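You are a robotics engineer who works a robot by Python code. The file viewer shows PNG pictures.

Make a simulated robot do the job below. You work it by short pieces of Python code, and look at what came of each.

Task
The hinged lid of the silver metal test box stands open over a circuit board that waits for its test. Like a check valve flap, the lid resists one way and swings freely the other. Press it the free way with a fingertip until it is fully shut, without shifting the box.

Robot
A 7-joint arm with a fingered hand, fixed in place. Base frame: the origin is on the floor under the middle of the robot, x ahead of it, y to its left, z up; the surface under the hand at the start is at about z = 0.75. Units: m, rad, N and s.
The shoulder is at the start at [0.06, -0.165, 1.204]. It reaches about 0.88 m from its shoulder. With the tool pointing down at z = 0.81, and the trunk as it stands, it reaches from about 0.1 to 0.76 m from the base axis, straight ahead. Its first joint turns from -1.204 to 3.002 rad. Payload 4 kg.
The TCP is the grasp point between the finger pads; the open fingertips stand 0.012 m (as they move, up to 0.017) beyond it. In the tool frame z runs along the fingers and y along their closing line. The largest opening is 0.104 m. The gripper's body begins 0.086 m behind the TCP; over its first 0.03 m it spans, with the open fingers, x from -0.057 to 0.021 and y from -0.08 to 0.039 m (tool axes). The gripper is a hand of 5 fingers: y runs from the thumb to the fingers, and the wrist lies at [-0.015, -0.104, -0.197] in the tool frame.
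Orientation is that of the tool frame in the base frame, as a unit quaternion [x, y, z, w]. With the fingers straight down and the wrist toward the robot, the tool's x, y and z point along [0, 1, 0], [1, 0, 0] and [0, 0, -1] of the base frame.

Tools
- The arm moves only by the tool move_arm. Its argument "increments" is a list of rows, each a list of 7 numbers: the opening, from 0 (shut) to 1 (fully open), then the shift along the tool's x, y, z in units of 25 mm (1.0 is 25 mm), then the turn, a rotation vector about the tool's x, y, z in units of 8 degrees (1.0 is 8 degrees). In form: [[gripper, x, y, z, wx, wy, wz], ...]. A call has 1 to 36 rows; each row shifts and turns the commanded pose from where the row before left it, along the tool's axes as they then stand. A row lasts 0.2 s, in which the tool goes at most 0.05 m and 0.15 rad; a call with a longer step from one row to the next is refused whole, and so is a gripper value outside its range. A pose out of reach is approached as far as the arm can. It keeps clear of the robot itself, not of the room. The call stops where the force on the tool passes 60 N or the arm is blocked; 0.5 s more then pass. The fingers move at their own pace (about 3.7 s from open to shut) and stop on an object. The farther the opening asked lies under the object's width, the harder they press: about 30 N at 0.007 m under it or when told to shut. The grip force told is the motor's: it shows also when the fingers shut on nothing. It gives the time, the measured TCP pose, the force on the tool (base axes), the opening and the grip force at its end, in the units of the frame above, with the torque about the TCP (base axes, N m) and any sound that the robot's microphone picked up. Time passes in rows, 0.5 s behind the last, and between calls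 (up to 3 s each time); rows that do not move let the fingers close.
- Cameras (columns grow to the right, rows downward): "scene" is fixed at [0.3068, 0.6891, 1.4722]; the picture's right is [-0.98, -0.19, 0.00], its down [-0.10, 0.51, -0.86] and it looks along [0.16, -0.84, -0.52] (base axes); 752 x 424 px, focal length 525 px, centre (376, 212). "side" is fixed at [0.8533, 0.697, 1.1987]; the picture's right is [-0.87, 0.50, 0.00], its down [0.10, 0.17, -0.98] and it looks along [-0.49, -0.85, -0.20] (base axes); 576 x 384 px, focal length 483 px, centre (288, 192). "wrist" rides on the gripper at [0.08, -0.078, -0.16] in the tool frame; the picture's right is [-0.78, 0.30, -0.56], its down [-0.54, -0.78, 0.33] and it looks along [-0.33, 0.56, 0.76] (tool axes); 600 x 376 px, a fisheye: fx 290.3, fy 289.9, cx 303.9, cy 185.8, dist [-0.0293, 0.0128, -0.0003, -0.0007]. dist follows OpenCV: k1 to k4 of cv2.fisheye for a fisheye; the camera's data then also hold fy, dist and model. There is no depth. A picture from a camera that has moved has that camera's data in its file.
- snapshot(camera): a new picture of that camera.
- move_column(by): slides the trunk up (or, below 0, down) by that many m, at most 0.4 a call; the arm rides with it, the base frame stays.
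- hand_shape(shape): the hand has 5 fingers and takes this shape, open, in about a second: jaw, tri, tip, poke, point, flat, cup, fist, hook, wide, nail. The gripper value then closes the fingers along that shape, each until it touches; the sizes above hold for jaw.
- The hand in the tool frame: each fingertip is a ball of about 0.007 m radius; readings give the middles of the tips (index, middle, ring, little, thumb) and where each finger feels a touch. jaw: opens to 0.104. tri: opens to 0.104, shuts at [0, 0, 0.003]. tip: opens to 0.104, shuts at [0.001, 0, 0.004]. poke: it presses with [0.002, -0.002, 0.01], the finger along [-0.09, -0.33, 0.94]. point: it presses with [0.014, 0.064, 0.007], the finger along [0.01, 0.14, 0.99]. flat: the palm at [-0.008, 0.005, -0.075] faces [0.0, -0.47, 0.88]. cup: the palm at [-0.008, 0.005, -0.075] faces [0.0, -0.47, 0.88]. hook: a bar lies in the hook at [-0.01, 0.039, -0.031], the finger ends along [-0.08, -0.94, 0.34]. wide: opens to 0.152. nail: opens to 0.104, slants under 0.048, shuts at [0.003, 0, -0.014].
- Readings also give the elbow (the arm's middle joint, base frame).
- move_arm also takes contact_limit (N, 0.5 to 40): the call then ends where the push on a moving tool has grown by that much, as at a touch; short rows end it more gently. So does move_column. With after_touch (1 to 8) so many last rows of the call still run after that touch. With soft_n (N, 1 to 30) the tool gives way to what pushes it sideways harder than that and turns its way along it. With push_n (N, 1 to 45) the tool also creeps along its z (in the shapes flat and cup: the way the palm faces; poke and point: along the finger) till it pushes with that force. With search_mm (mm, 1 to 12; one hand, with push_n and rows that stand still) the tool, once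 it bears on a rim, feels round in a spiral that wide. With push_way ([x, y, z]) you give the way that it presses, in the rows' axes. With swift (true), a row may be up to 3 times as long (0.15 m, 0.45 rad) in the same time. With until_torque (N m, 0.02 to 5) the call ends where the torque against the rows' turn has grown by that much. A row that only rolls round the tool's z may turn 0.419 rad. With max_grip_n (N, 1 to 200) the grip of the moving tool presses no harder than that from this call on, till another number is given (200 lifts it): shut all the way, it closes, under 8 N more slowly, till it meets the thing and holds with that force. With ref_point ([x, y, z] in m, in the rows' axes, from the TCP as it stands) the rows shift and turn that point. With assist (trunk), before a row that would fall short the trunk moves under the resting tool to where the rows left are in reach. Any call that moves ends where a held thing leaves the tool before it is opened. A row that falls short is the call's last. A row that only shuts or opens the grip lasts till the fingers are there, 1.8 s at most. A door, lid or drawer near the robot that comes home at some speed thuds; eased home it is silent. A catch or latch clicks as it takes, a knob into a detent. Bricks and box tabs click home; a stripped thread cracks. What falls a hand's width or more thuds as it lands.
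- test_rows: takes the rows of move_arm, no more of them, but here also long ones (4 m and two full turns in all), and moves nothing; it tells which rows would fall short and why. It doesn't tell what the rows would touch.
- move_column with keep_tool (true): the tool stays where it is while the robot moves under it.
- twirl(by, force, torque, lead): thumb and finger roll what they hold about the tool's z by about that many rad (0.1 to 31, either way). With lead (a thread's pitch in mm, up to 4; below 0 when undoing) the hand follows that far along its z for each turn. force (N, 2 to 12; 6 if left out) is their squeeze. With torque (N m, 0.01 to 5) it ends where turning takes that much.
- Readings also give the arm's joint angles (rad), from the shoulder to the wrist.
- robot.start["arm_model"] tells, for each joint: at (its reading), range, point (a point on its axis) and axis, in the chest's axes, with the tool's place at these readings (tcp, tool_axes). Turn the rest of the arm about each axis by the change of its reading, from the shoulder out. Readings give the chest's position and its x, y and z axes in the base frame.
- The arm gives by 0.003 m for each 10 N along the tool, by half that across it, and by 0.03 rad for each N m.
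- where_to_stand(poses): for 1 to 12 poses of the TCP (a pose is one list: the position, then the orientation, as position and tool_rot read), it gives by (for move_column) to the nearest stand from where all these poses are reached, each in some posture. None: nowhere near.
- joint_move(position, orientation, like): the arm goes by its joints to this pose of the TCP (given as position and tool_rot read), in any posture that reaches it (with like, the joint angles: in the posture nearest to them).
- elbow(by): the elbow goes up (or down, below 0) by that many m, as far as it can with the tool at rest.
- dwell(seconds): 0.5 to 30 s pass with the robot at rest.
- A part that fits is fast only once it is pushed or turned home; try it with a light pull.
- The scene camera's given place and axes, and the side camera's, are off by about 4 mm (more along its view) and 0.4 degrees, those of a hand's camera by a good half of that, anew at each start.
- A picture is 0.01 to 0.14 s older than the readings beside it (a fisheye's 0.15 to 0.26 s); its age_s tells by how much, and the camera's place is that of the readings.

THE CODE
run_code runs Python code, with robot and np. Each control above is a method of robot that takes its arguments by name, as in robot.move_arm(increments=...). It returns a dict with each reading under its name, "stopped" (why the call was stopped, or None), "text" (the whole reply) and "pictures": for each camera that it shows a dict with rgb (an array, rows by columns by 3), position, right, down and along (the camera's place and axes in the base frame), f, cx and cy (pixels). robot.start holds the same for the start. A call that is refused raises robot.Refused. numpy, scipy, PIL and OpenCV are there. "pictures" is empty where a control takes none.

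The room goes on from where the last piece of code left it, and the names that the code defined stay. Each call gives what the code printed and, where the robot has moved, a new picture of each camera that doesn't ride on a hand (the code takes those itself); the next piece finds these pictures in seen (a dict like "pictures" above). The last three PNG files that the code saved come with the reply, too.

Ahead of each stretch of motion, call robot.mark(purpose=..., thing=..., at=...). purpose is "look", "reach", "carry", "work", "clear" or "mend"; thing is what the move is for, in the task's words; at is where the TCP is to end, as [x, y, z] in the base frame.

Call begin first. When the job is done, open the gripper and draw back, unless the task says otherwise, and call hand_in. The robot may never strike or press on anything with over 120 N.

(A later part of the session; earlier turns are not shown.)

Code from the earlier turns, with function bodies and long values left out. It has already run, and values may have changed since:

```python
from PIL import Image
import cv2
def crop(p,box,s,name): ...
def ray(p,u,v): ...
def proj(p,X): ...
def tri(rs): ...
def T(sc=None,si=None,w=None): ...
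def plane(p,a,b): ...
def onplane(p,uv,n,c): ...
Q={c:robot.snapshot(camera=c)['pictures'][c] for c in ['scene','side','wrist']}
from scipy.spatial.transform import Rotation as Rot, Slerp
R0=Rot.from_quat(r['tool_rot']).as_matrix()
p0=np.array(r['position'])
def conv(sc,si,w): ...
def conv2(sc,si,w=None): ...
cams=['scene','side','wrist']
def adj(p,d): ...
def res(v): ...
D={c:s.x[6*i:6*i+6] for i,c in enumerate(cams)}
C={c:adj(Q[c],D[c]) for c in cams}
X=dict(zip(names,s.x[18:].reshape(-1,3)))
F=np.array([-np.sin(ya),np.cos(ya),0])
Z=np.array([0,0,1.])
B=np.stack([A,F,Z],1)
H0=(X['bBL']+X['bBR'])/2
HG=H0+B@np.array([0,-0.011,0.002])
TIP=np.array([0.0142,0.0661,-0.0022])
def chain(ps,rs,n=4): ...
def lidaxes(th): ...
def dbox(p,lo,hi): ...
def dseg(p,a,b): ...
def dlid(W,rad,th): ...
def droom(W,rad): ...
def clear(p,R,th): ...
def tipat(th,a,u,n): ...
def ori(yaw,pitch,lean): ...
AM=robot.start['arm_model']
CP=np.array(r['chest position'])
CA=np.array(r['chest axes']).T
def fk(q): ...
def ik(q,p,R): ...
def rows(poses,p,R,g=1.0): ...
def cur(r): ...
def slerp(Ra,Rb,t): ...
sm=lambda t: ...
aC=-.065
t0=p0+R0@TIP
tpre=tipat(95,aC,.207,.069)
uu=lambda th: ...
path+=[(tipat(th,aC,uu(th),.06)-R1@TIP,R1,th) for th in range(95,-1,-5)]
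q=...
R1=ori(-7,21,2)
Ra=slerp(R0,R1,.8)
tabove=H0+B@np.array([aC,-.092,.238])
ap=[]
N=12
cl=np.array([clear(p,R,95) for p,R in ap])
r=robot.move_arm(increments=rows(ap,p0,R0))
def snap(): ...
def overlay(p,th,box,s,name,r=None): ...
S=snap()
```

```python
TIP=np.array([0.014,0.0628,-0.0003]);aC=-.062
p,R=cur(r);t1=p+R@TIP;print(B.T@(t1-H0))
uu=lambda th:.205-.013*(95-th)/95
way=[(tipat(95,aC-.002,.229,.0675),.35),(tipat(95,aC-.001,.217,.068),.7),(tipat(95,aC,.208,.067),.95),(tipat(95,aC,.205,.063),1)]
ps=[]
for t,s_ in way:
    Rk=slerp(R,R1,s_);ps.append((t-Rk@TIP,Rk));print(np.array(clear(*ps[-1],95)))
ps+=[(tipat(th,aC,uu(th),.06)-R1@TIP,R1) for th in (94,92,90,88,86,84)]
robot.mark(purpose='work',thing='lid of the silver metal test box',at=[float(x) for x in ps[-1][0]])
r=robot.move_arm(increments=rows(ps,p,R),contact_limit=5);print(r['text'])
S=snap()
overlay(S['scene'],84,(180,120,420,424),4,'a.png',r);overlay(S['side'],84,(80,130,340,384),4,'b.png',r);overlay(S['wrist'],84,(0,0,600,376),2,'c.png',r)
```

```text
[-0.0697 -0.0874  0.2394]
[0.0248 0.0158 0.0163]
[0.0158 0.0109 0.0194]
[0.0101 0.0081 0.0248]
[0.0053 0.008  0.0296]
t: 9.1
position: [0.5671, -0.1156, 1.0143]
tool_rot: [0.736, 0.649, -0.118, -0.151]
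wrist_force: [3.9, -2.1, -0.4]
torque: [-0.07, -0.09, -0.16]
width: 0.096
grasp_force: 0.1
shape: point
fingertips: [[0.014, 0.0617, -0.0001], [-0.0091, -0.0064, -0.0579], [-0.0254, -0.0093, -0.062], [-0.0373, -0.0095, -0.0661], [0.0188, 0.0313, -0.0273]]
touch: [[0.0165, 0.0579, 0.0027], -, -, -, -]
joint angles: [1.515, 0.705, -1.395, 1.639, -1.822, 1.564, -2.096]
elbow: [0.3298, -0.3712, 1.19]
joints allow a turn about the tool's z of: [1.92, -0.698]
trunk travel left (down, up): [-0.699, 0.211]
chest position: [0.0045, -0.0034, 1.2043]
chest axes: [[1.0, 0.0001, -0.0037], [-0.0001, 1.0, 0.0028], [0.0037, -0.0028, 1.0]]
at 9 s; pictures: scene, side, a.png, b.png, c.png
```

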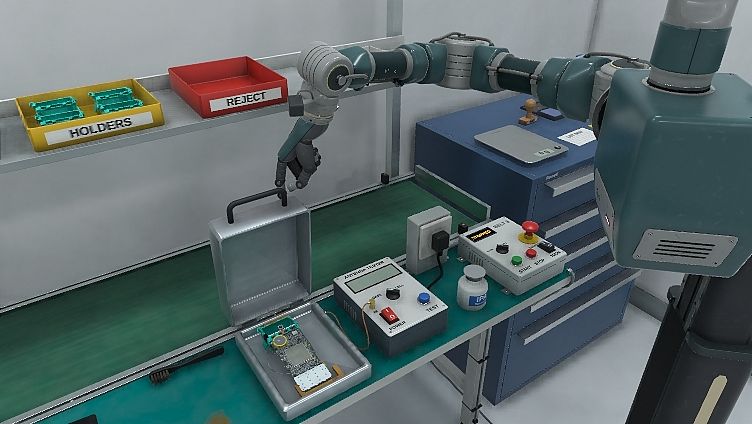

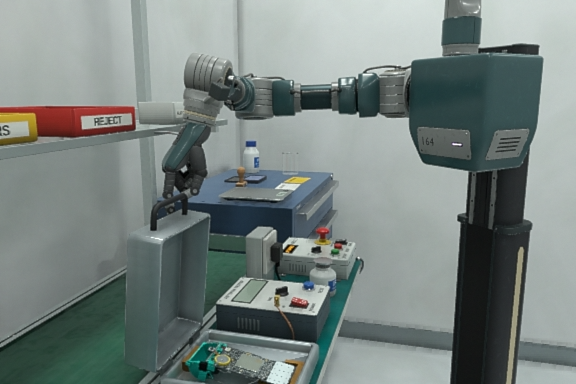

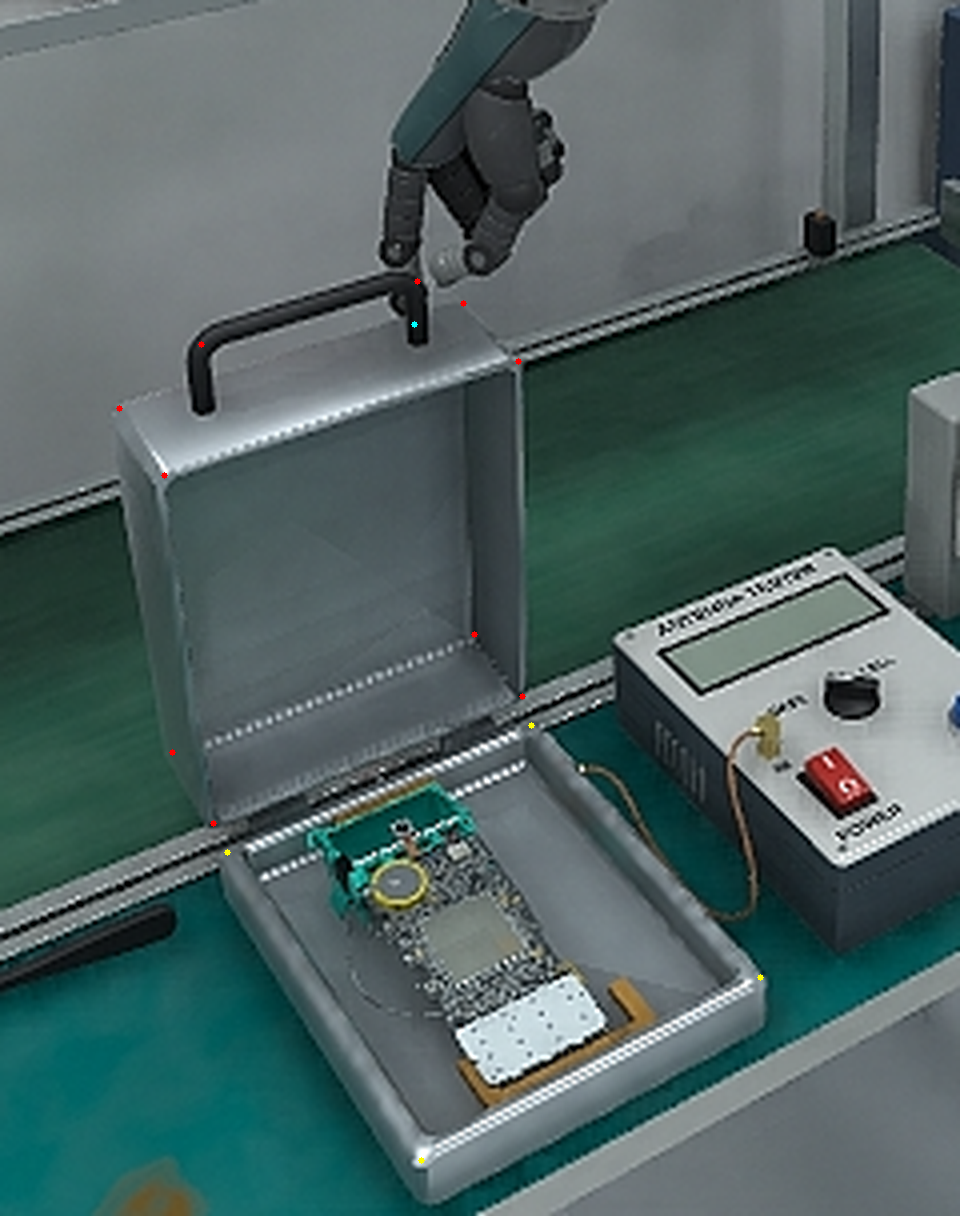

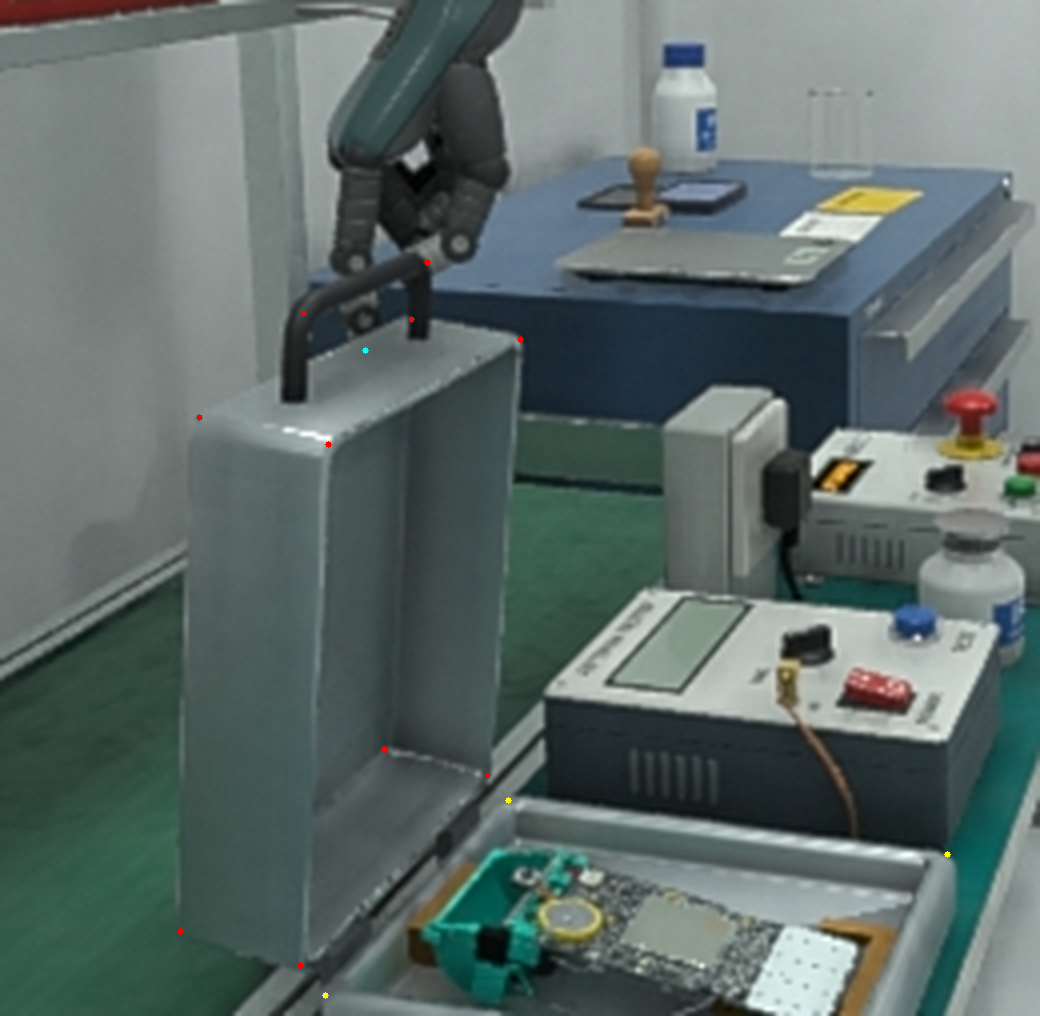

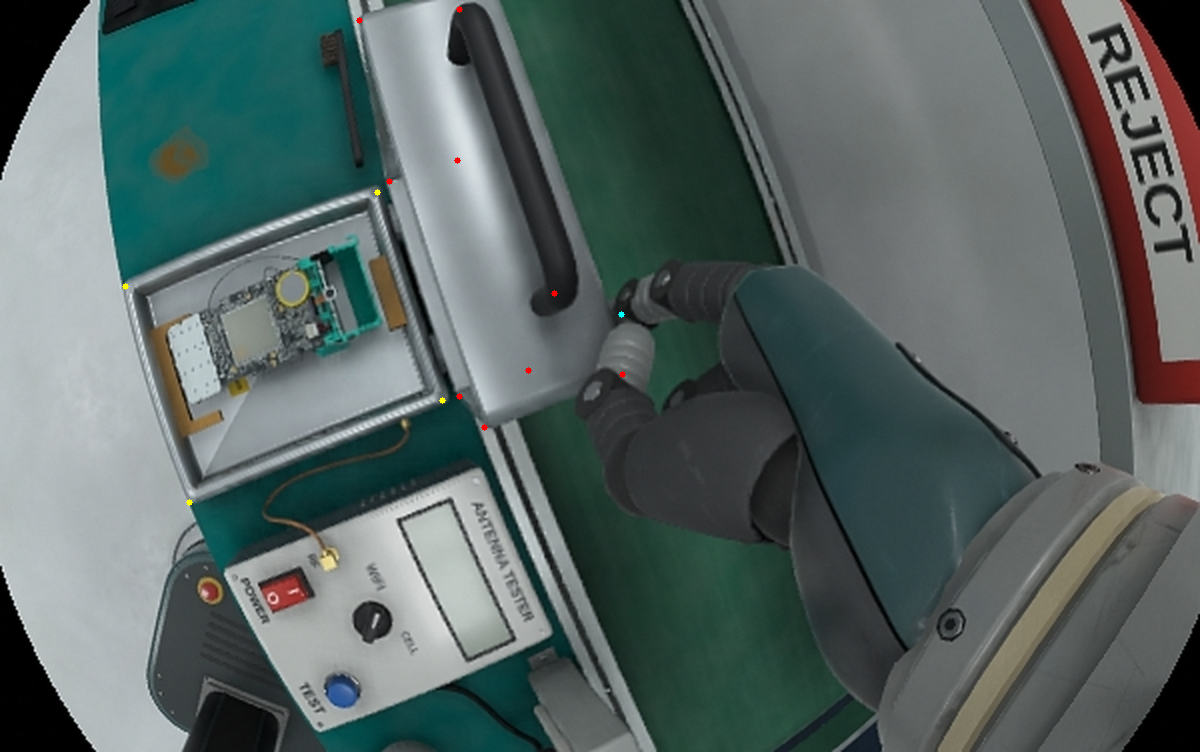

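```python
p,R=cur(r);print('tip in lid frame',lidaxes(84).T@(p+R@np.array(r['fingertips'][0])-HG),'pose err',p-ps[-1][0])
st=np.r_[np.linspace(1.4,3.2,12),np.full(11,3.2),np.linspace(3.0,1.4,6)];st*=(84-7)/st.sum()
ths=84-np.cumsum(st)
ps2=[(tipat(th,aC,uu(th),.06)-R1@TIP,R1) for th in ths]
robot.mark(purpose='work',thing='lid of the silver metal test box',at=[float(x) for x in ps2[-1][0]])
r=robot.move_arm(increments=rows(ps2,*ps[-1]));print(r['text'])
p,R=cur(r);print('tip in lid frame',lidaxes(7).T@(p+R@np.array(r['fingertips'][0])-HG))
S=snap()
overlay(S['scene'],7,(200,220,420,424),5,'a.png',r);overlay(S['side'],7,(120,220,360,384),5,'b.png',r);overlay(S['wrist'],7,(0,0,600,376),2,'c.png',r)
```

```text
tip in lid frame [-0.061   0.2055  0.0628] pose err [ 0.0033 -0.0008  0.0016]
t: 15.4
position: [0.4089, 0.0433, 0.8868]
tool_rot: [0.733, 0.652, -0.12, -0.153]
wrist_force: [0.8, 0.1, 0.2]
torque: [0.06, -0.05, 0.05]
width: 0.0
grasp_force: 0.0
shape: point
fingertips: [[0.0136, 0.0631, 0.0013], [-0.0091, -0.0064, -0.0579], [-0.0254, -0.0093, -0.062], [-0.0373, -0.0095, -0.0661], [0.0188, 0.0313, -0.0273]]
touch: [[0.0178, 0.0676, 0.005], -, -, -, -]
joint angles: [1.3, 0.44, -1.587, 2.011, -2.107, 1.567, -1.44]
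elbow: [0.3641, -0.2929, 1.1206]
joints allow a turn about the tool's z of: [5.236, -1.222]
trunk travel left (down, up): [-0.699, 0.211]
chest position: [0.0029, -0.0018, 1.2032]
chest axes: [[1.0, 0.0, -0.0025], [0.0, 1.0, 0.0016], [0.0025, -0.0016, 1.0]]
tip in lid frame [-0.061   0.1915  0.0584]
at 15 s; pictures: scene, side, a.png, b.png, c.png
```

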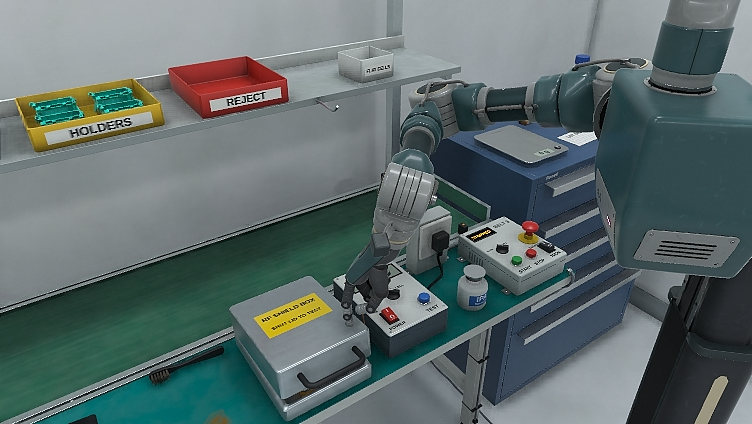

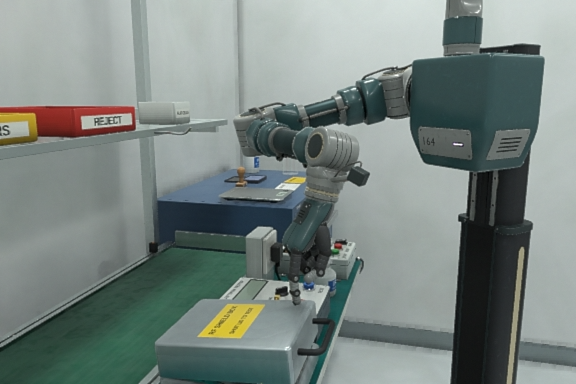

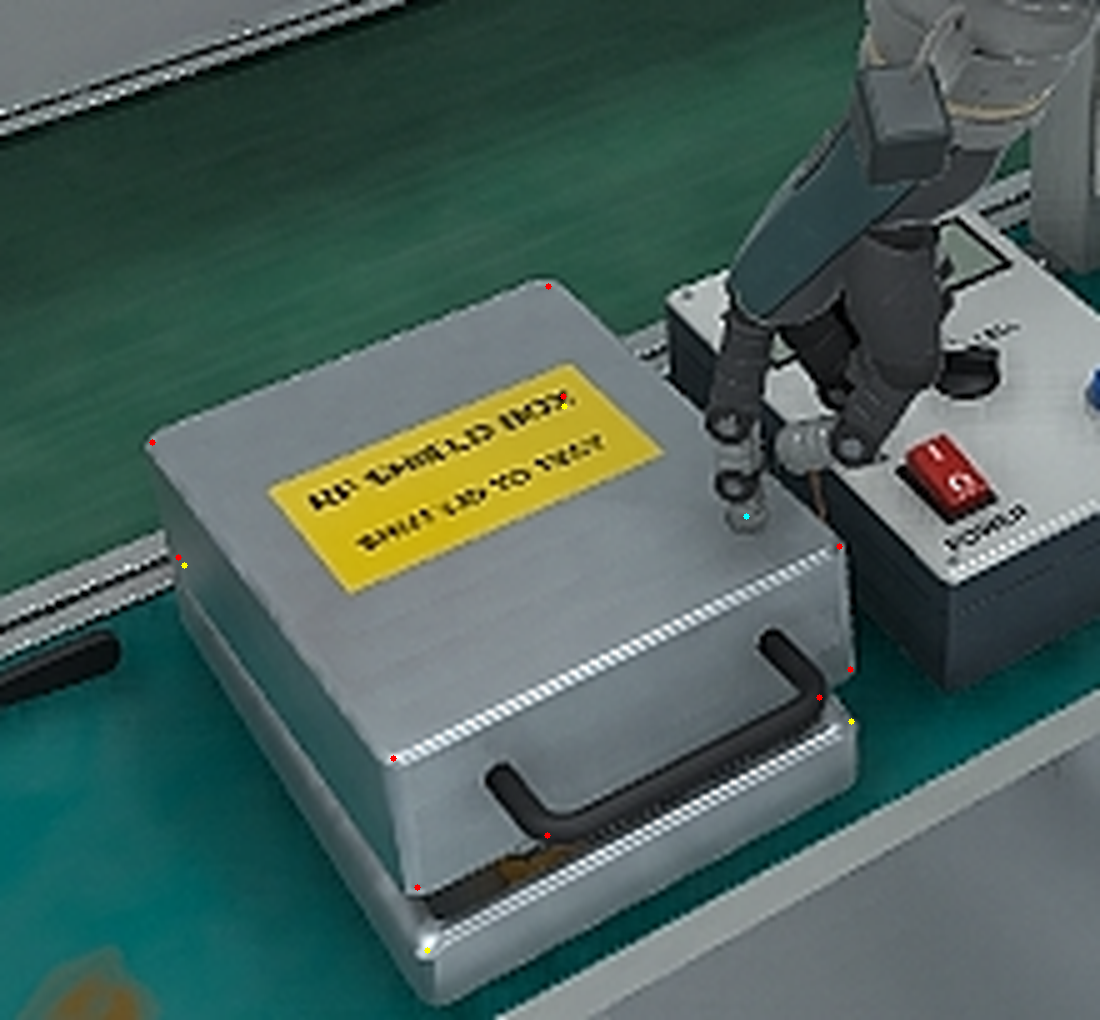

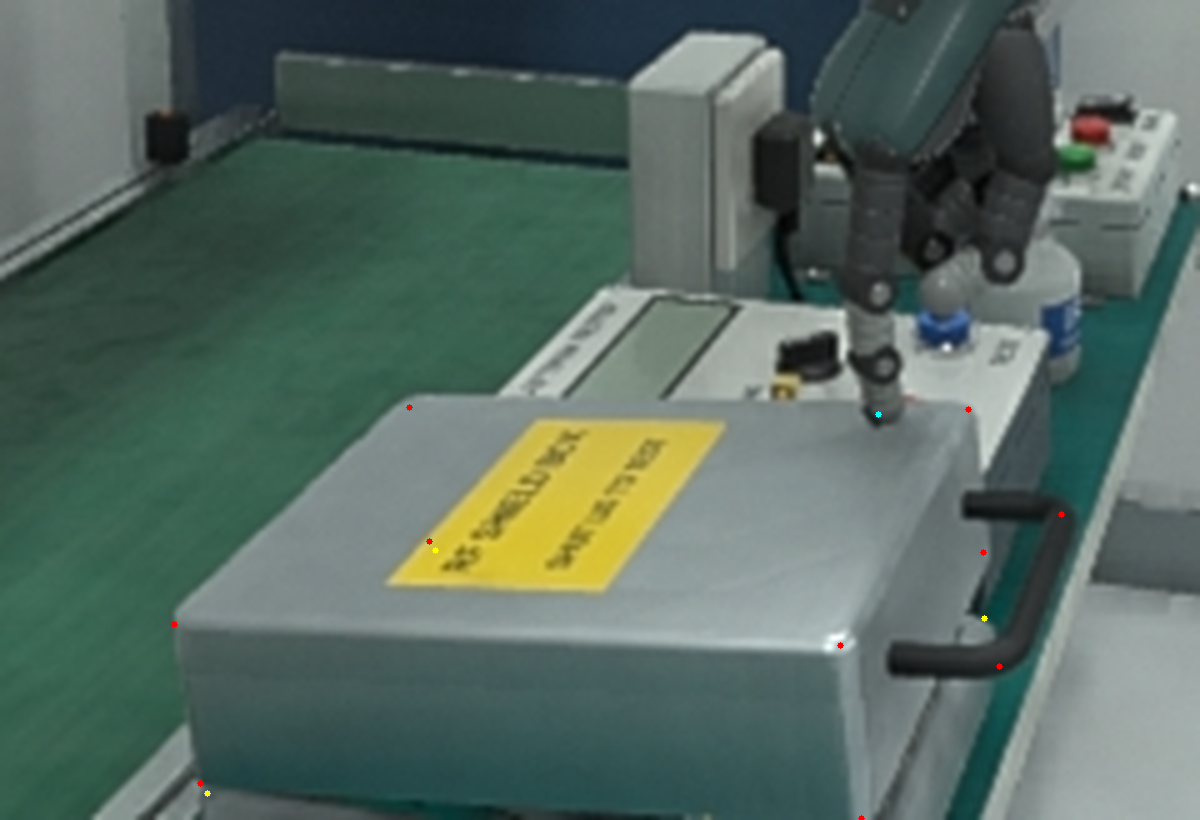

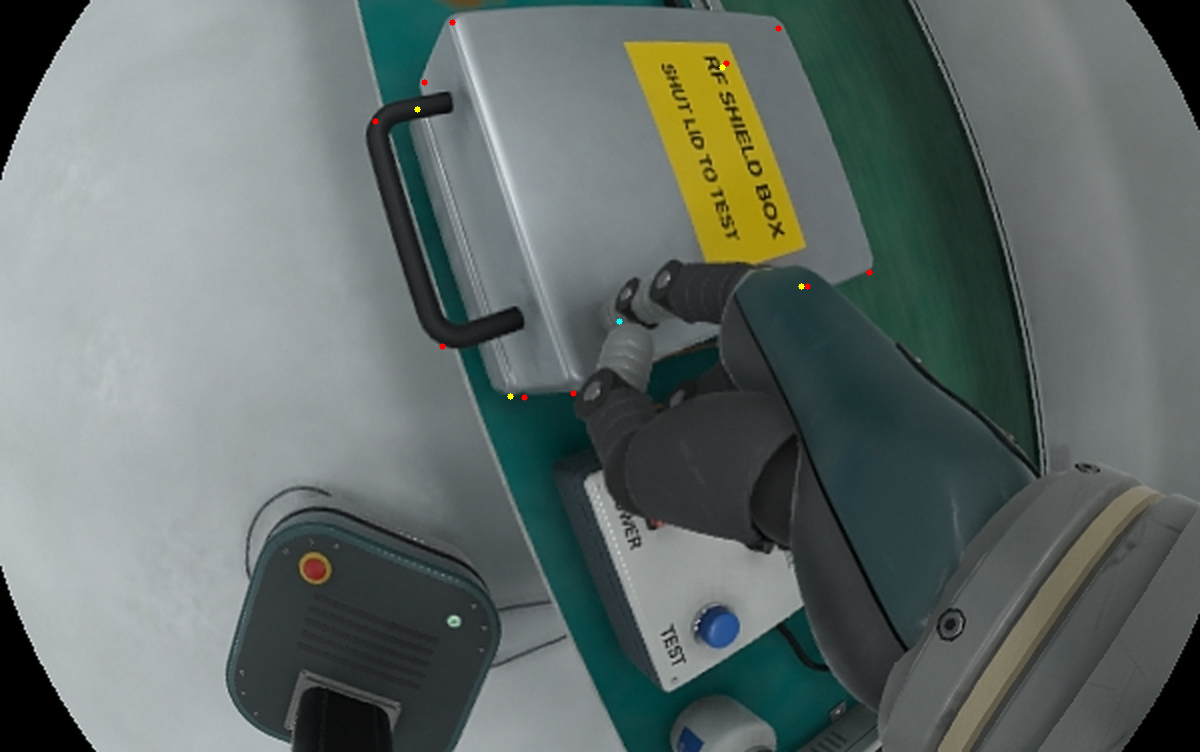

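```python
ths=[5.8,4.5,3.3,2.3,1.5,1.0,.5,0,-.4,-.8,-1.2,-1.6,-2.0]
ps3=[(tipat(th,aC,uu(th),.06)-R1@TIP,R1) for th in ths]
robot.mark(purpose='work',thing='lid of the silver metal test box',at=[float(x) for x in ps3[8][0]])
r=robot.move_arm(increments=rows(ps3,*ps2[-1]),contact_limit=9);print(r['text'])
p,R=cur(r);print('tip in lid frame',lidaxes(0).T@(p+R@np.array(r['fingertips'][0])-HG))
S=snap()
crop(S['scene'],(200,250,420,424),6,'a.png');crop(S['side'],(120,240,360,384),5,'b.png');overlay(S['wrist'],0,(0,0,600,376),2,'c.png',r)
```

```text
t: 18.0
position: [0.405, 0.0491, 0.8671]
tool_rot: [0.735, 0.652, -0.113, -0.149]
wrist_force: [-0.8, -0.2, 2.0]
torque: [0.03, -0.13, -0.04]
width: 0.0
grasp_force: 0.1
shape: point
fingertips: [[0.014, 0.0625, -0.0006], [-0.0091, -0.0064, -0.0579], [-0.0254, -0.0093, -0.062], [-0.0373, -0.0095, -0.0661], [0.0188, 0.0313, -0.0273]]
touch: [[0.0101, 0.0689, 0.0046], -, -, -, -]
joint angles: [1.269, 0.421, -1.621, 2.005, -2.171, 1.548, -1.405]
elbow: [0.3643, -0.2854, 1.1086]
joints allow a turn about the tool's z of: [5.236, -1.222]
trunk travel left (down, up): [-0.699, 0.211]
chest position: [0.0027, -0.0019, 1.2031]
chest axes: [[1.0, 0.0001, -0.0024], [0.0, 1.0, 0.0016], [0.0024, -0.0016, 1.0]]
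heard: click
stopped in row 11: the force on the tool changed by as much as was asked; the commanded pose now lies on the row's line, as far along as the tool got
tip in lid frame [-0.0592  0.1895  0.0646]
at 18 s; pictures: scene, side, a.png, b.png, c.png
```

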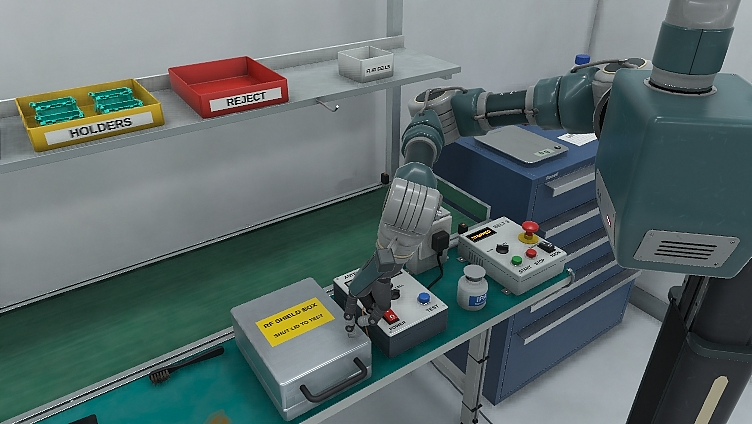

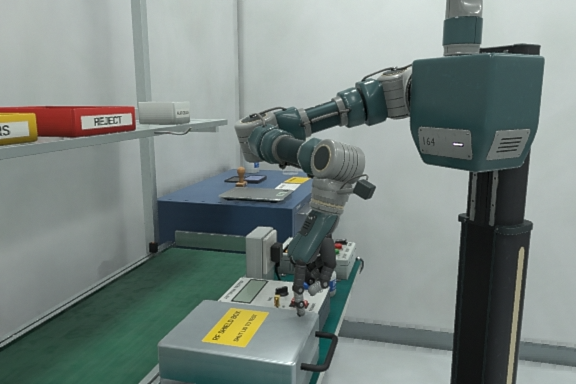

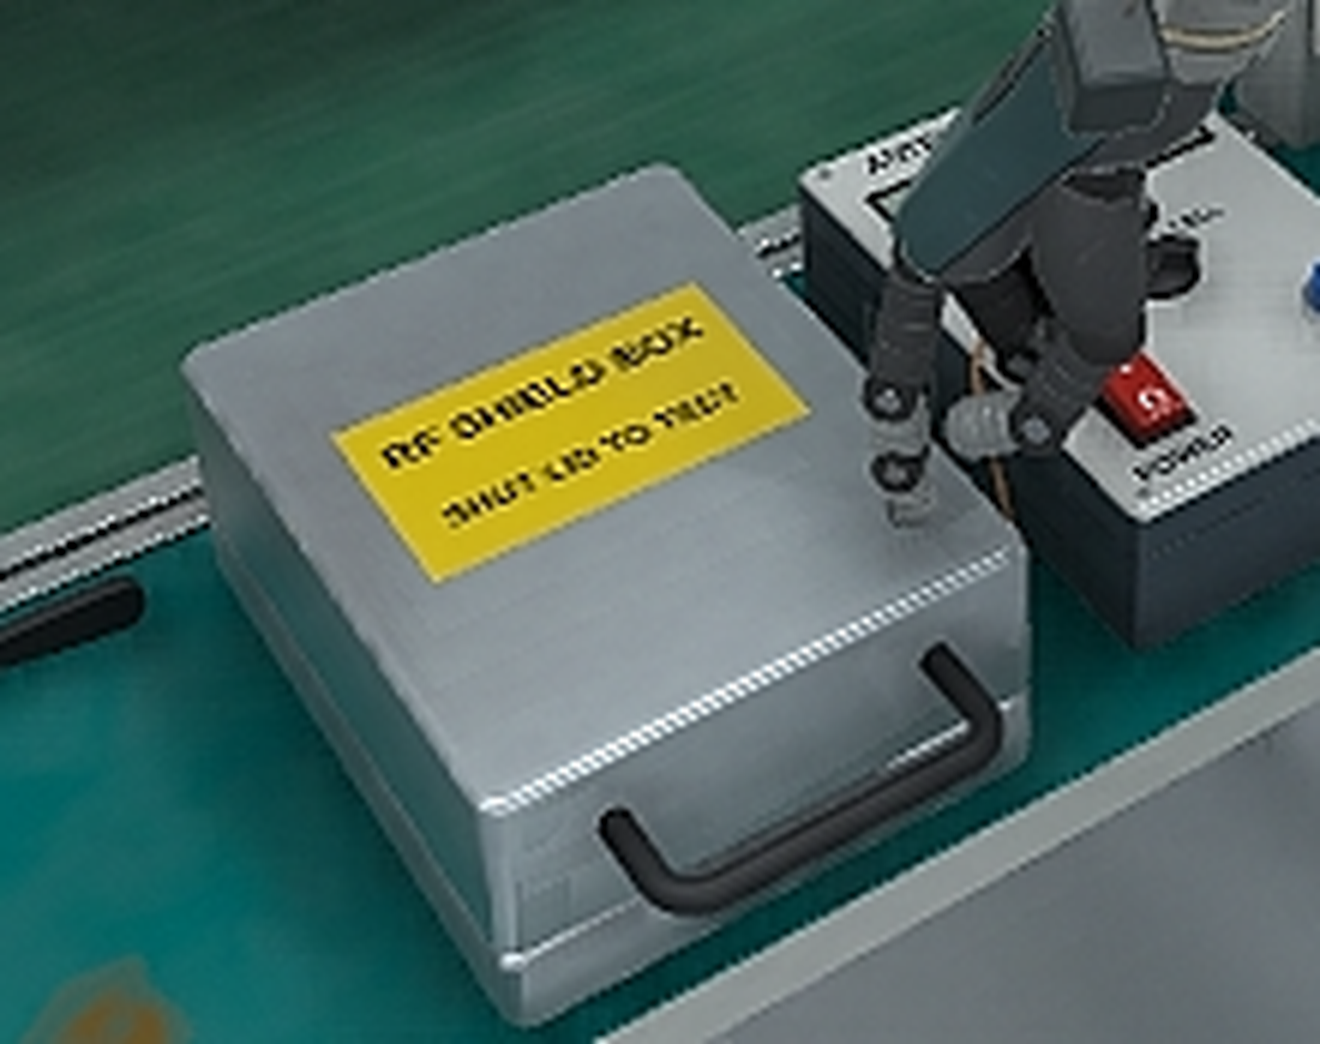

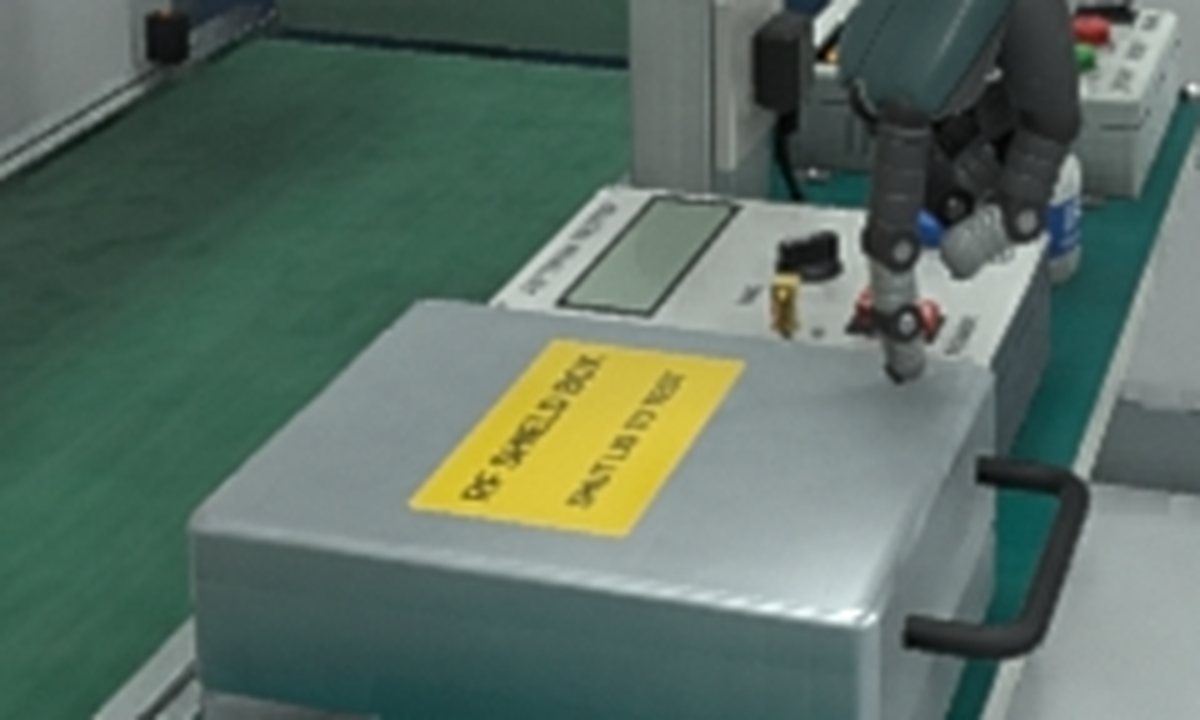

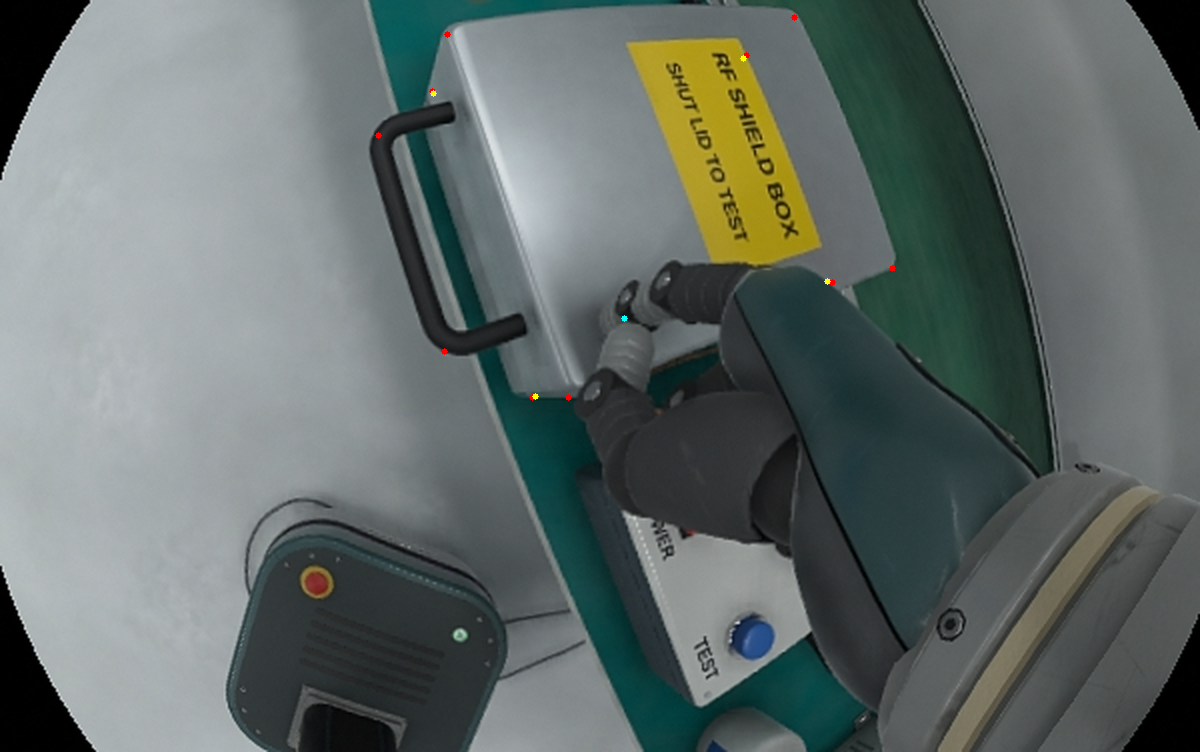

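```python
def T3(sc,si):
    return tri([ray(S['scene'],200+sc[0]/6-.5,250+sc[1]/6-.5),ray(S['side'],120+si[0]/5-.5,240+si[1]/5-.5)])
for k,v in {'labBL':((332,434),(408,503)),'labBR':((695,281),(553,339)),'labFR':((811,411),(747,360)),'labFL':((438,583),(629,538)),
 'topBL':((184,360),(193,522)),'topBR':((665,163),(420,299)),'topFL':((490,806),(868,618)),'topFR':((1022,545),(990,368)),'hL':((612,820),(907,631)),'hR':((932,655),(979,470))}.items():
    x,e=T3(*v);print(k,lidaxes(0).T@(x-HG),e)
for k in['hL','hR','outTL','outBL']:print('open',k,lidaxes(95).T@(X[k]-HG))
crop(S['scene'],(230,330,380,424),9,'a.png')
```

```text
labBL [0.0607 0.0692 0.0593] [0.0003, 0.0003]
labBR [-0.0598  0.0669  0.0582] [0.0, 0.0]
labFR [-0.0593  0.1379  0.0596] [0.0005, 0.0005]
labFL [0.0599 0.1392 0.0583] [0.0002, 0.0002]
topBL [0.0832 0.0104 0.0558] [0.0, 0.0]
topBR [-0.0815  0.0067  0.056 ] [0.0004, 0.0004]
topFL [0.0817 0.2171 0.058 ] [0.0003, 0.0003]
topFR [-0.0808  0.2169  0.058 ] [0.0002, 0.0002]
hL [0.0508 0.2209 0.0367] [0.0, 0.0]
hR [-0.0484  0.2205  0.0374] [0.0002, 0.0002]
open hL [0.0516 0.2186 0.0323]
open hR [-0.0474  0.2199  0.0309]
open outTL [0.0827 0.2158 0.052 ]
open outBL [0.0857 0.0099 0.0503]
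at 18 s; pictures: a.png
```

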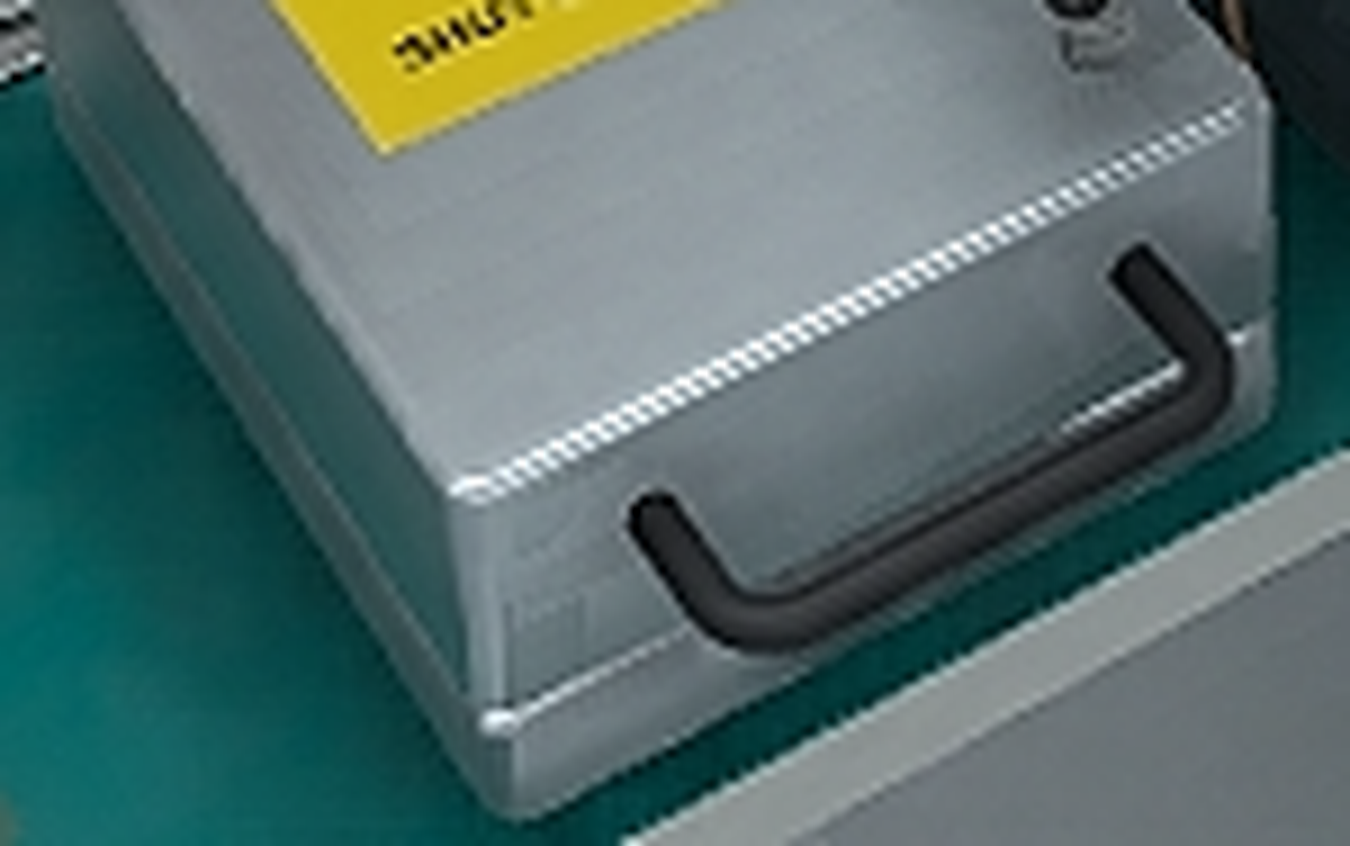

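```python
Sshut=S
p,R=cur(r)
ps4=[(p+Z*.13*sm(k/7)+np.array([-.02,-.02,0])*sm(k/7)**2,R) for k in range(1,8)]
robot.mark(purpose='clear',thing='lid of the silver metal test box',at=[float(x) for x in ps4[-1][0]])
r=robot.move_arm(increments=rows(ps4,p,R));print(r['text'])
S=snap()
def shift(a,b,box):
    g=lambda p:cv2.GaussianBlur(cv2.cvtColor(p['rgb'],cv2.COLOR_RGB2GRAY).astype(np.float32),(0,0),.8)[box[1]:box[3],box[0]:box[2]]
    return cv2.findTransformECC(g(a),g(b),np.eye(2,3,dtype=np.float32),cv2.MOTION_TRANSLATION)[1][:,2]
print('lid shift px after release',shift(Sshut['side'],S['side'],(270,352,330,380)),shift(Sshut['scene'],S['scene'],(270,375,335,415)))
overlay(S['scene'],0,(200,220,480,424),5,'a.png');overlay(C['scene'],95,(200,220,480,424),5,'b.png')
```

```text
t: 20.3
position: [0.3849, 0.0302, 0.9959]
tool_rot: [0.735, 0.65, -0.12, -0.155]
wrist_force: [-0.4, -0.2, -0.3]
torque: [0.02, 0.01, -0.01]
width: 0.0
grasp_force: 0.1
shape: point
fingertips: [[0.0135, 0.0631, -0.0007], [-0.0091, -0.0064, -0.0579], [-0.0254, -0.0093, -0.062], [-0.0373, -0.0095, -0.0661], [0.0188, 0.0313, -0.0273]]
joint angles: [1.47, 0.478, -1.419, 2.155, -1.847, 1.738, -1.382]
elbow: [0.3694, -0.3047, 1.1753]
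joints allow a turn about the tool's z of: [5.236, -1.222]
trunk travel left (down, up): [-0.699, 0.211]
chest position: [0.0029, -0.0019, 1.2032]
chest axes: [[1.0, 0.0, -0.0025], [0.0, 1.0, 0.0017], [0.0025, -0.0017, 1.0]]
lid shift px after release [0.0082 0.0479] [ 0.0132 -0.0174]
at 20 s; pictures: scene, side, a.png, b.png
```

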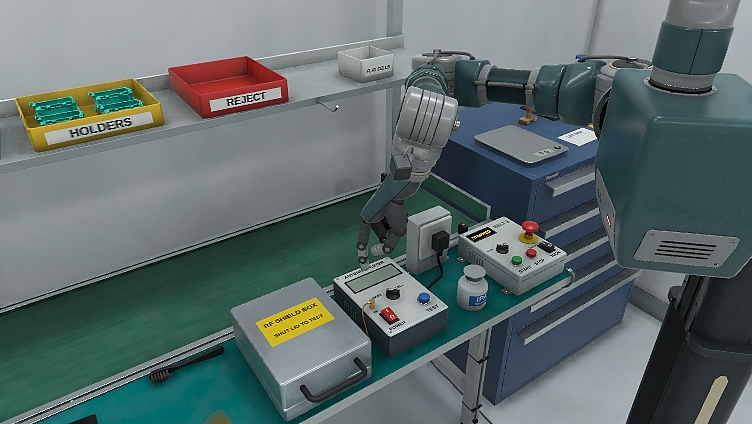

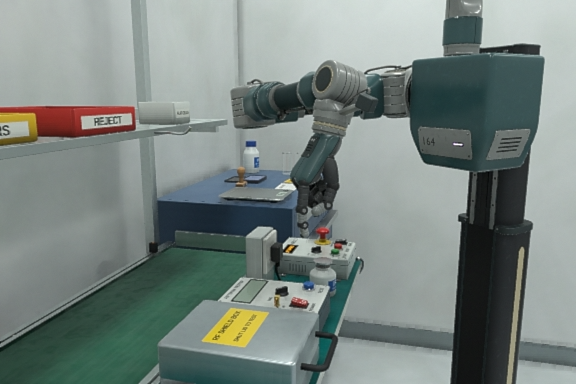

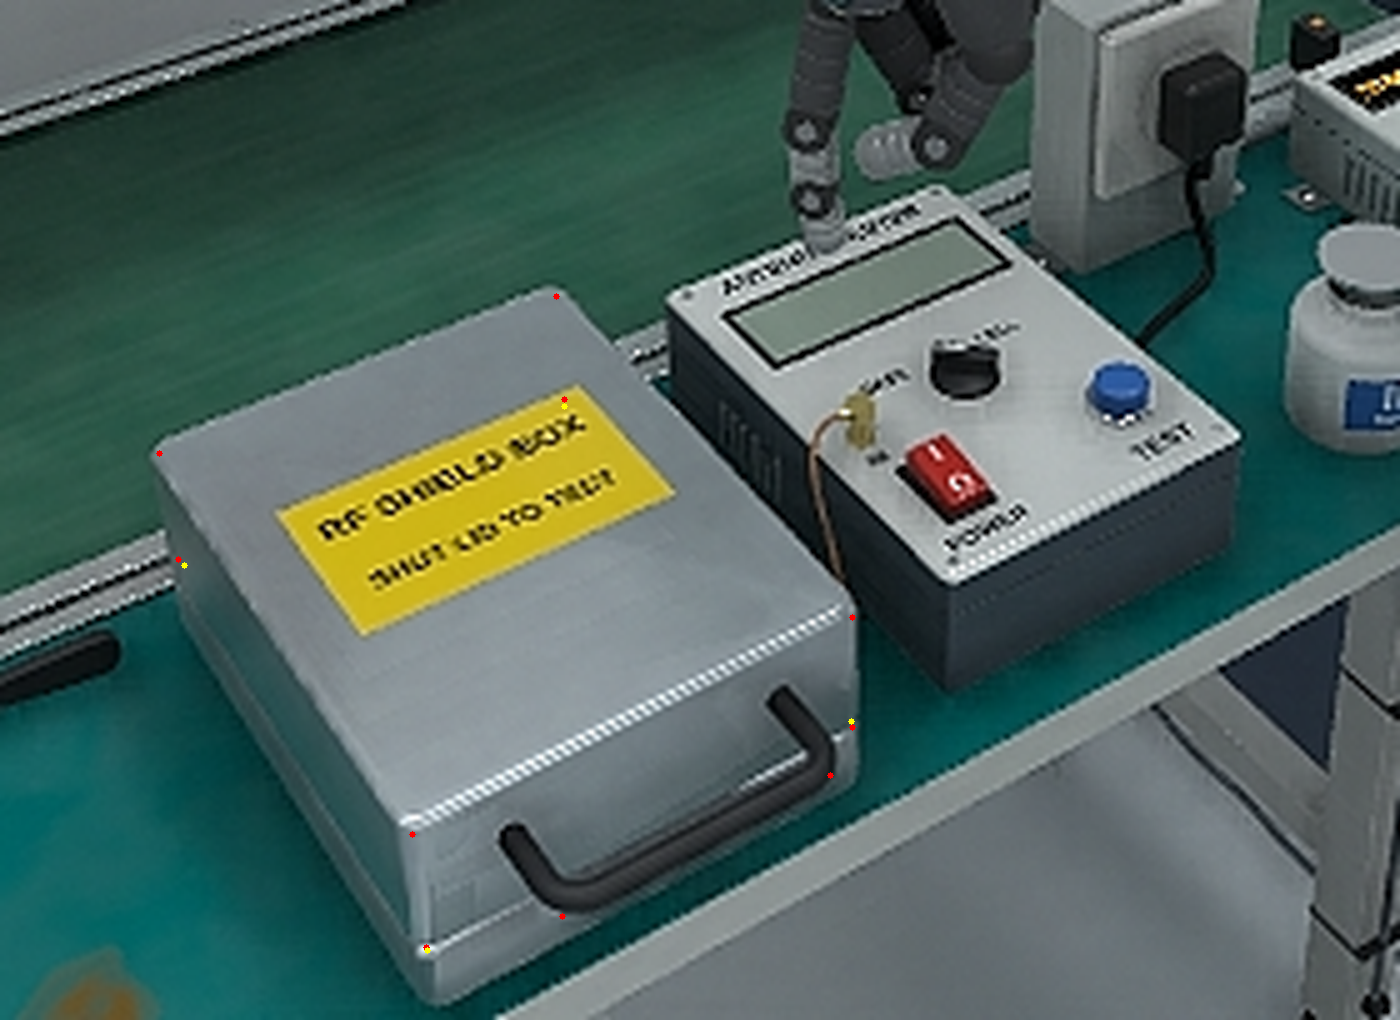

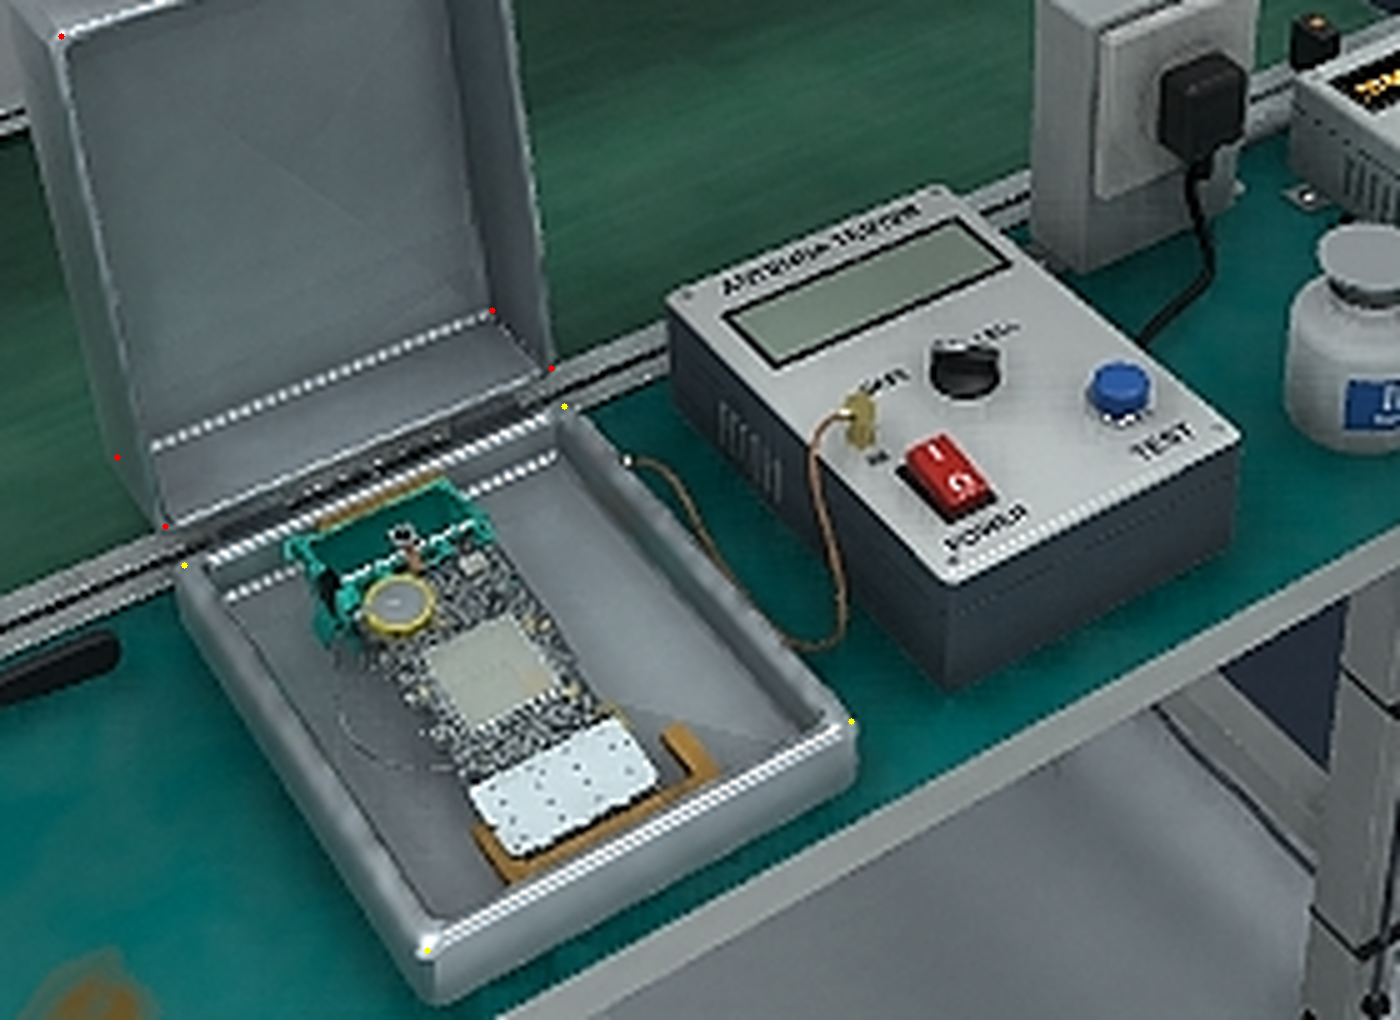

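```python
r=robot.hand_shape(shape='jaw');print(r['text'])
S=snap()
print('lid shift px',shift(Sshut['side'],S['side'],(270,352,330,380)),shift(Sshut['scene'],S['scene'],(270,375,335,415)))
```

```text
t: 21.2
position: [0.3848, 0.0303, 0.9957]
tool_rot: [0.734, 0.65, -0.12, -0.154]
wrist_force: [-0.1, 0.4, 0.2]
torque: [-0.05, 0.0, 0.0]
width: 0.0957
grasp_force: 0.1
shape: jaw
fingertips: [[0.0066, 0.0593, 0.0029], [-0.0117, 0.0495, 0.0039], [-0.0267, 0.0502, 0.0015], [-0.0437, 0.0479, -0.0146], [0.0007, -0.0566, 0.0025]]
joint angles: [1.468, 0.478, -1.421, 2.154, -1.847, 1.737, -1.384]
elbow: [0.3694, -0.3047, 1.1753]
trunk travel left (down, up): [-0.699, 0.211]
chest position: [0.0029, -0.0019, 1.2032]
chest axes: [[1.0, 0.0, -0.0026], [0.0, 1.0, 0.0017], [0.0026, -0.0017, 1.0]]
lid shift px [-0.0137  0.0467] [ 0.0034 -0.0166]
at 21 s; pictures: scene, side
```

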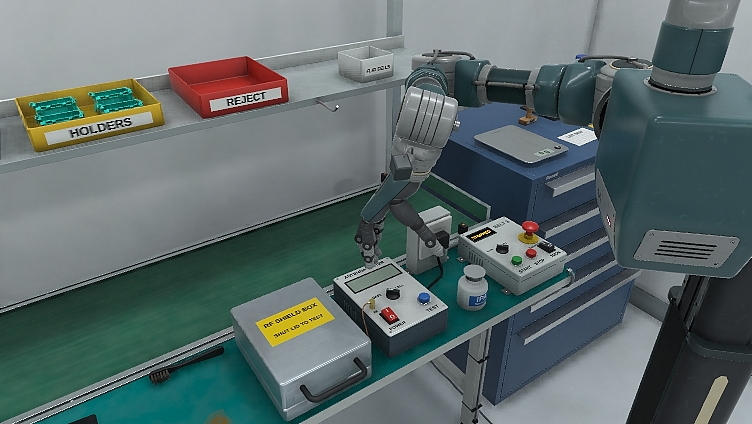

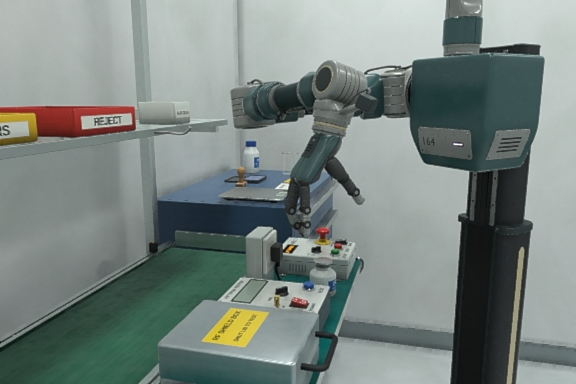

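Request:
hand_in()

```text
Handed in.
```

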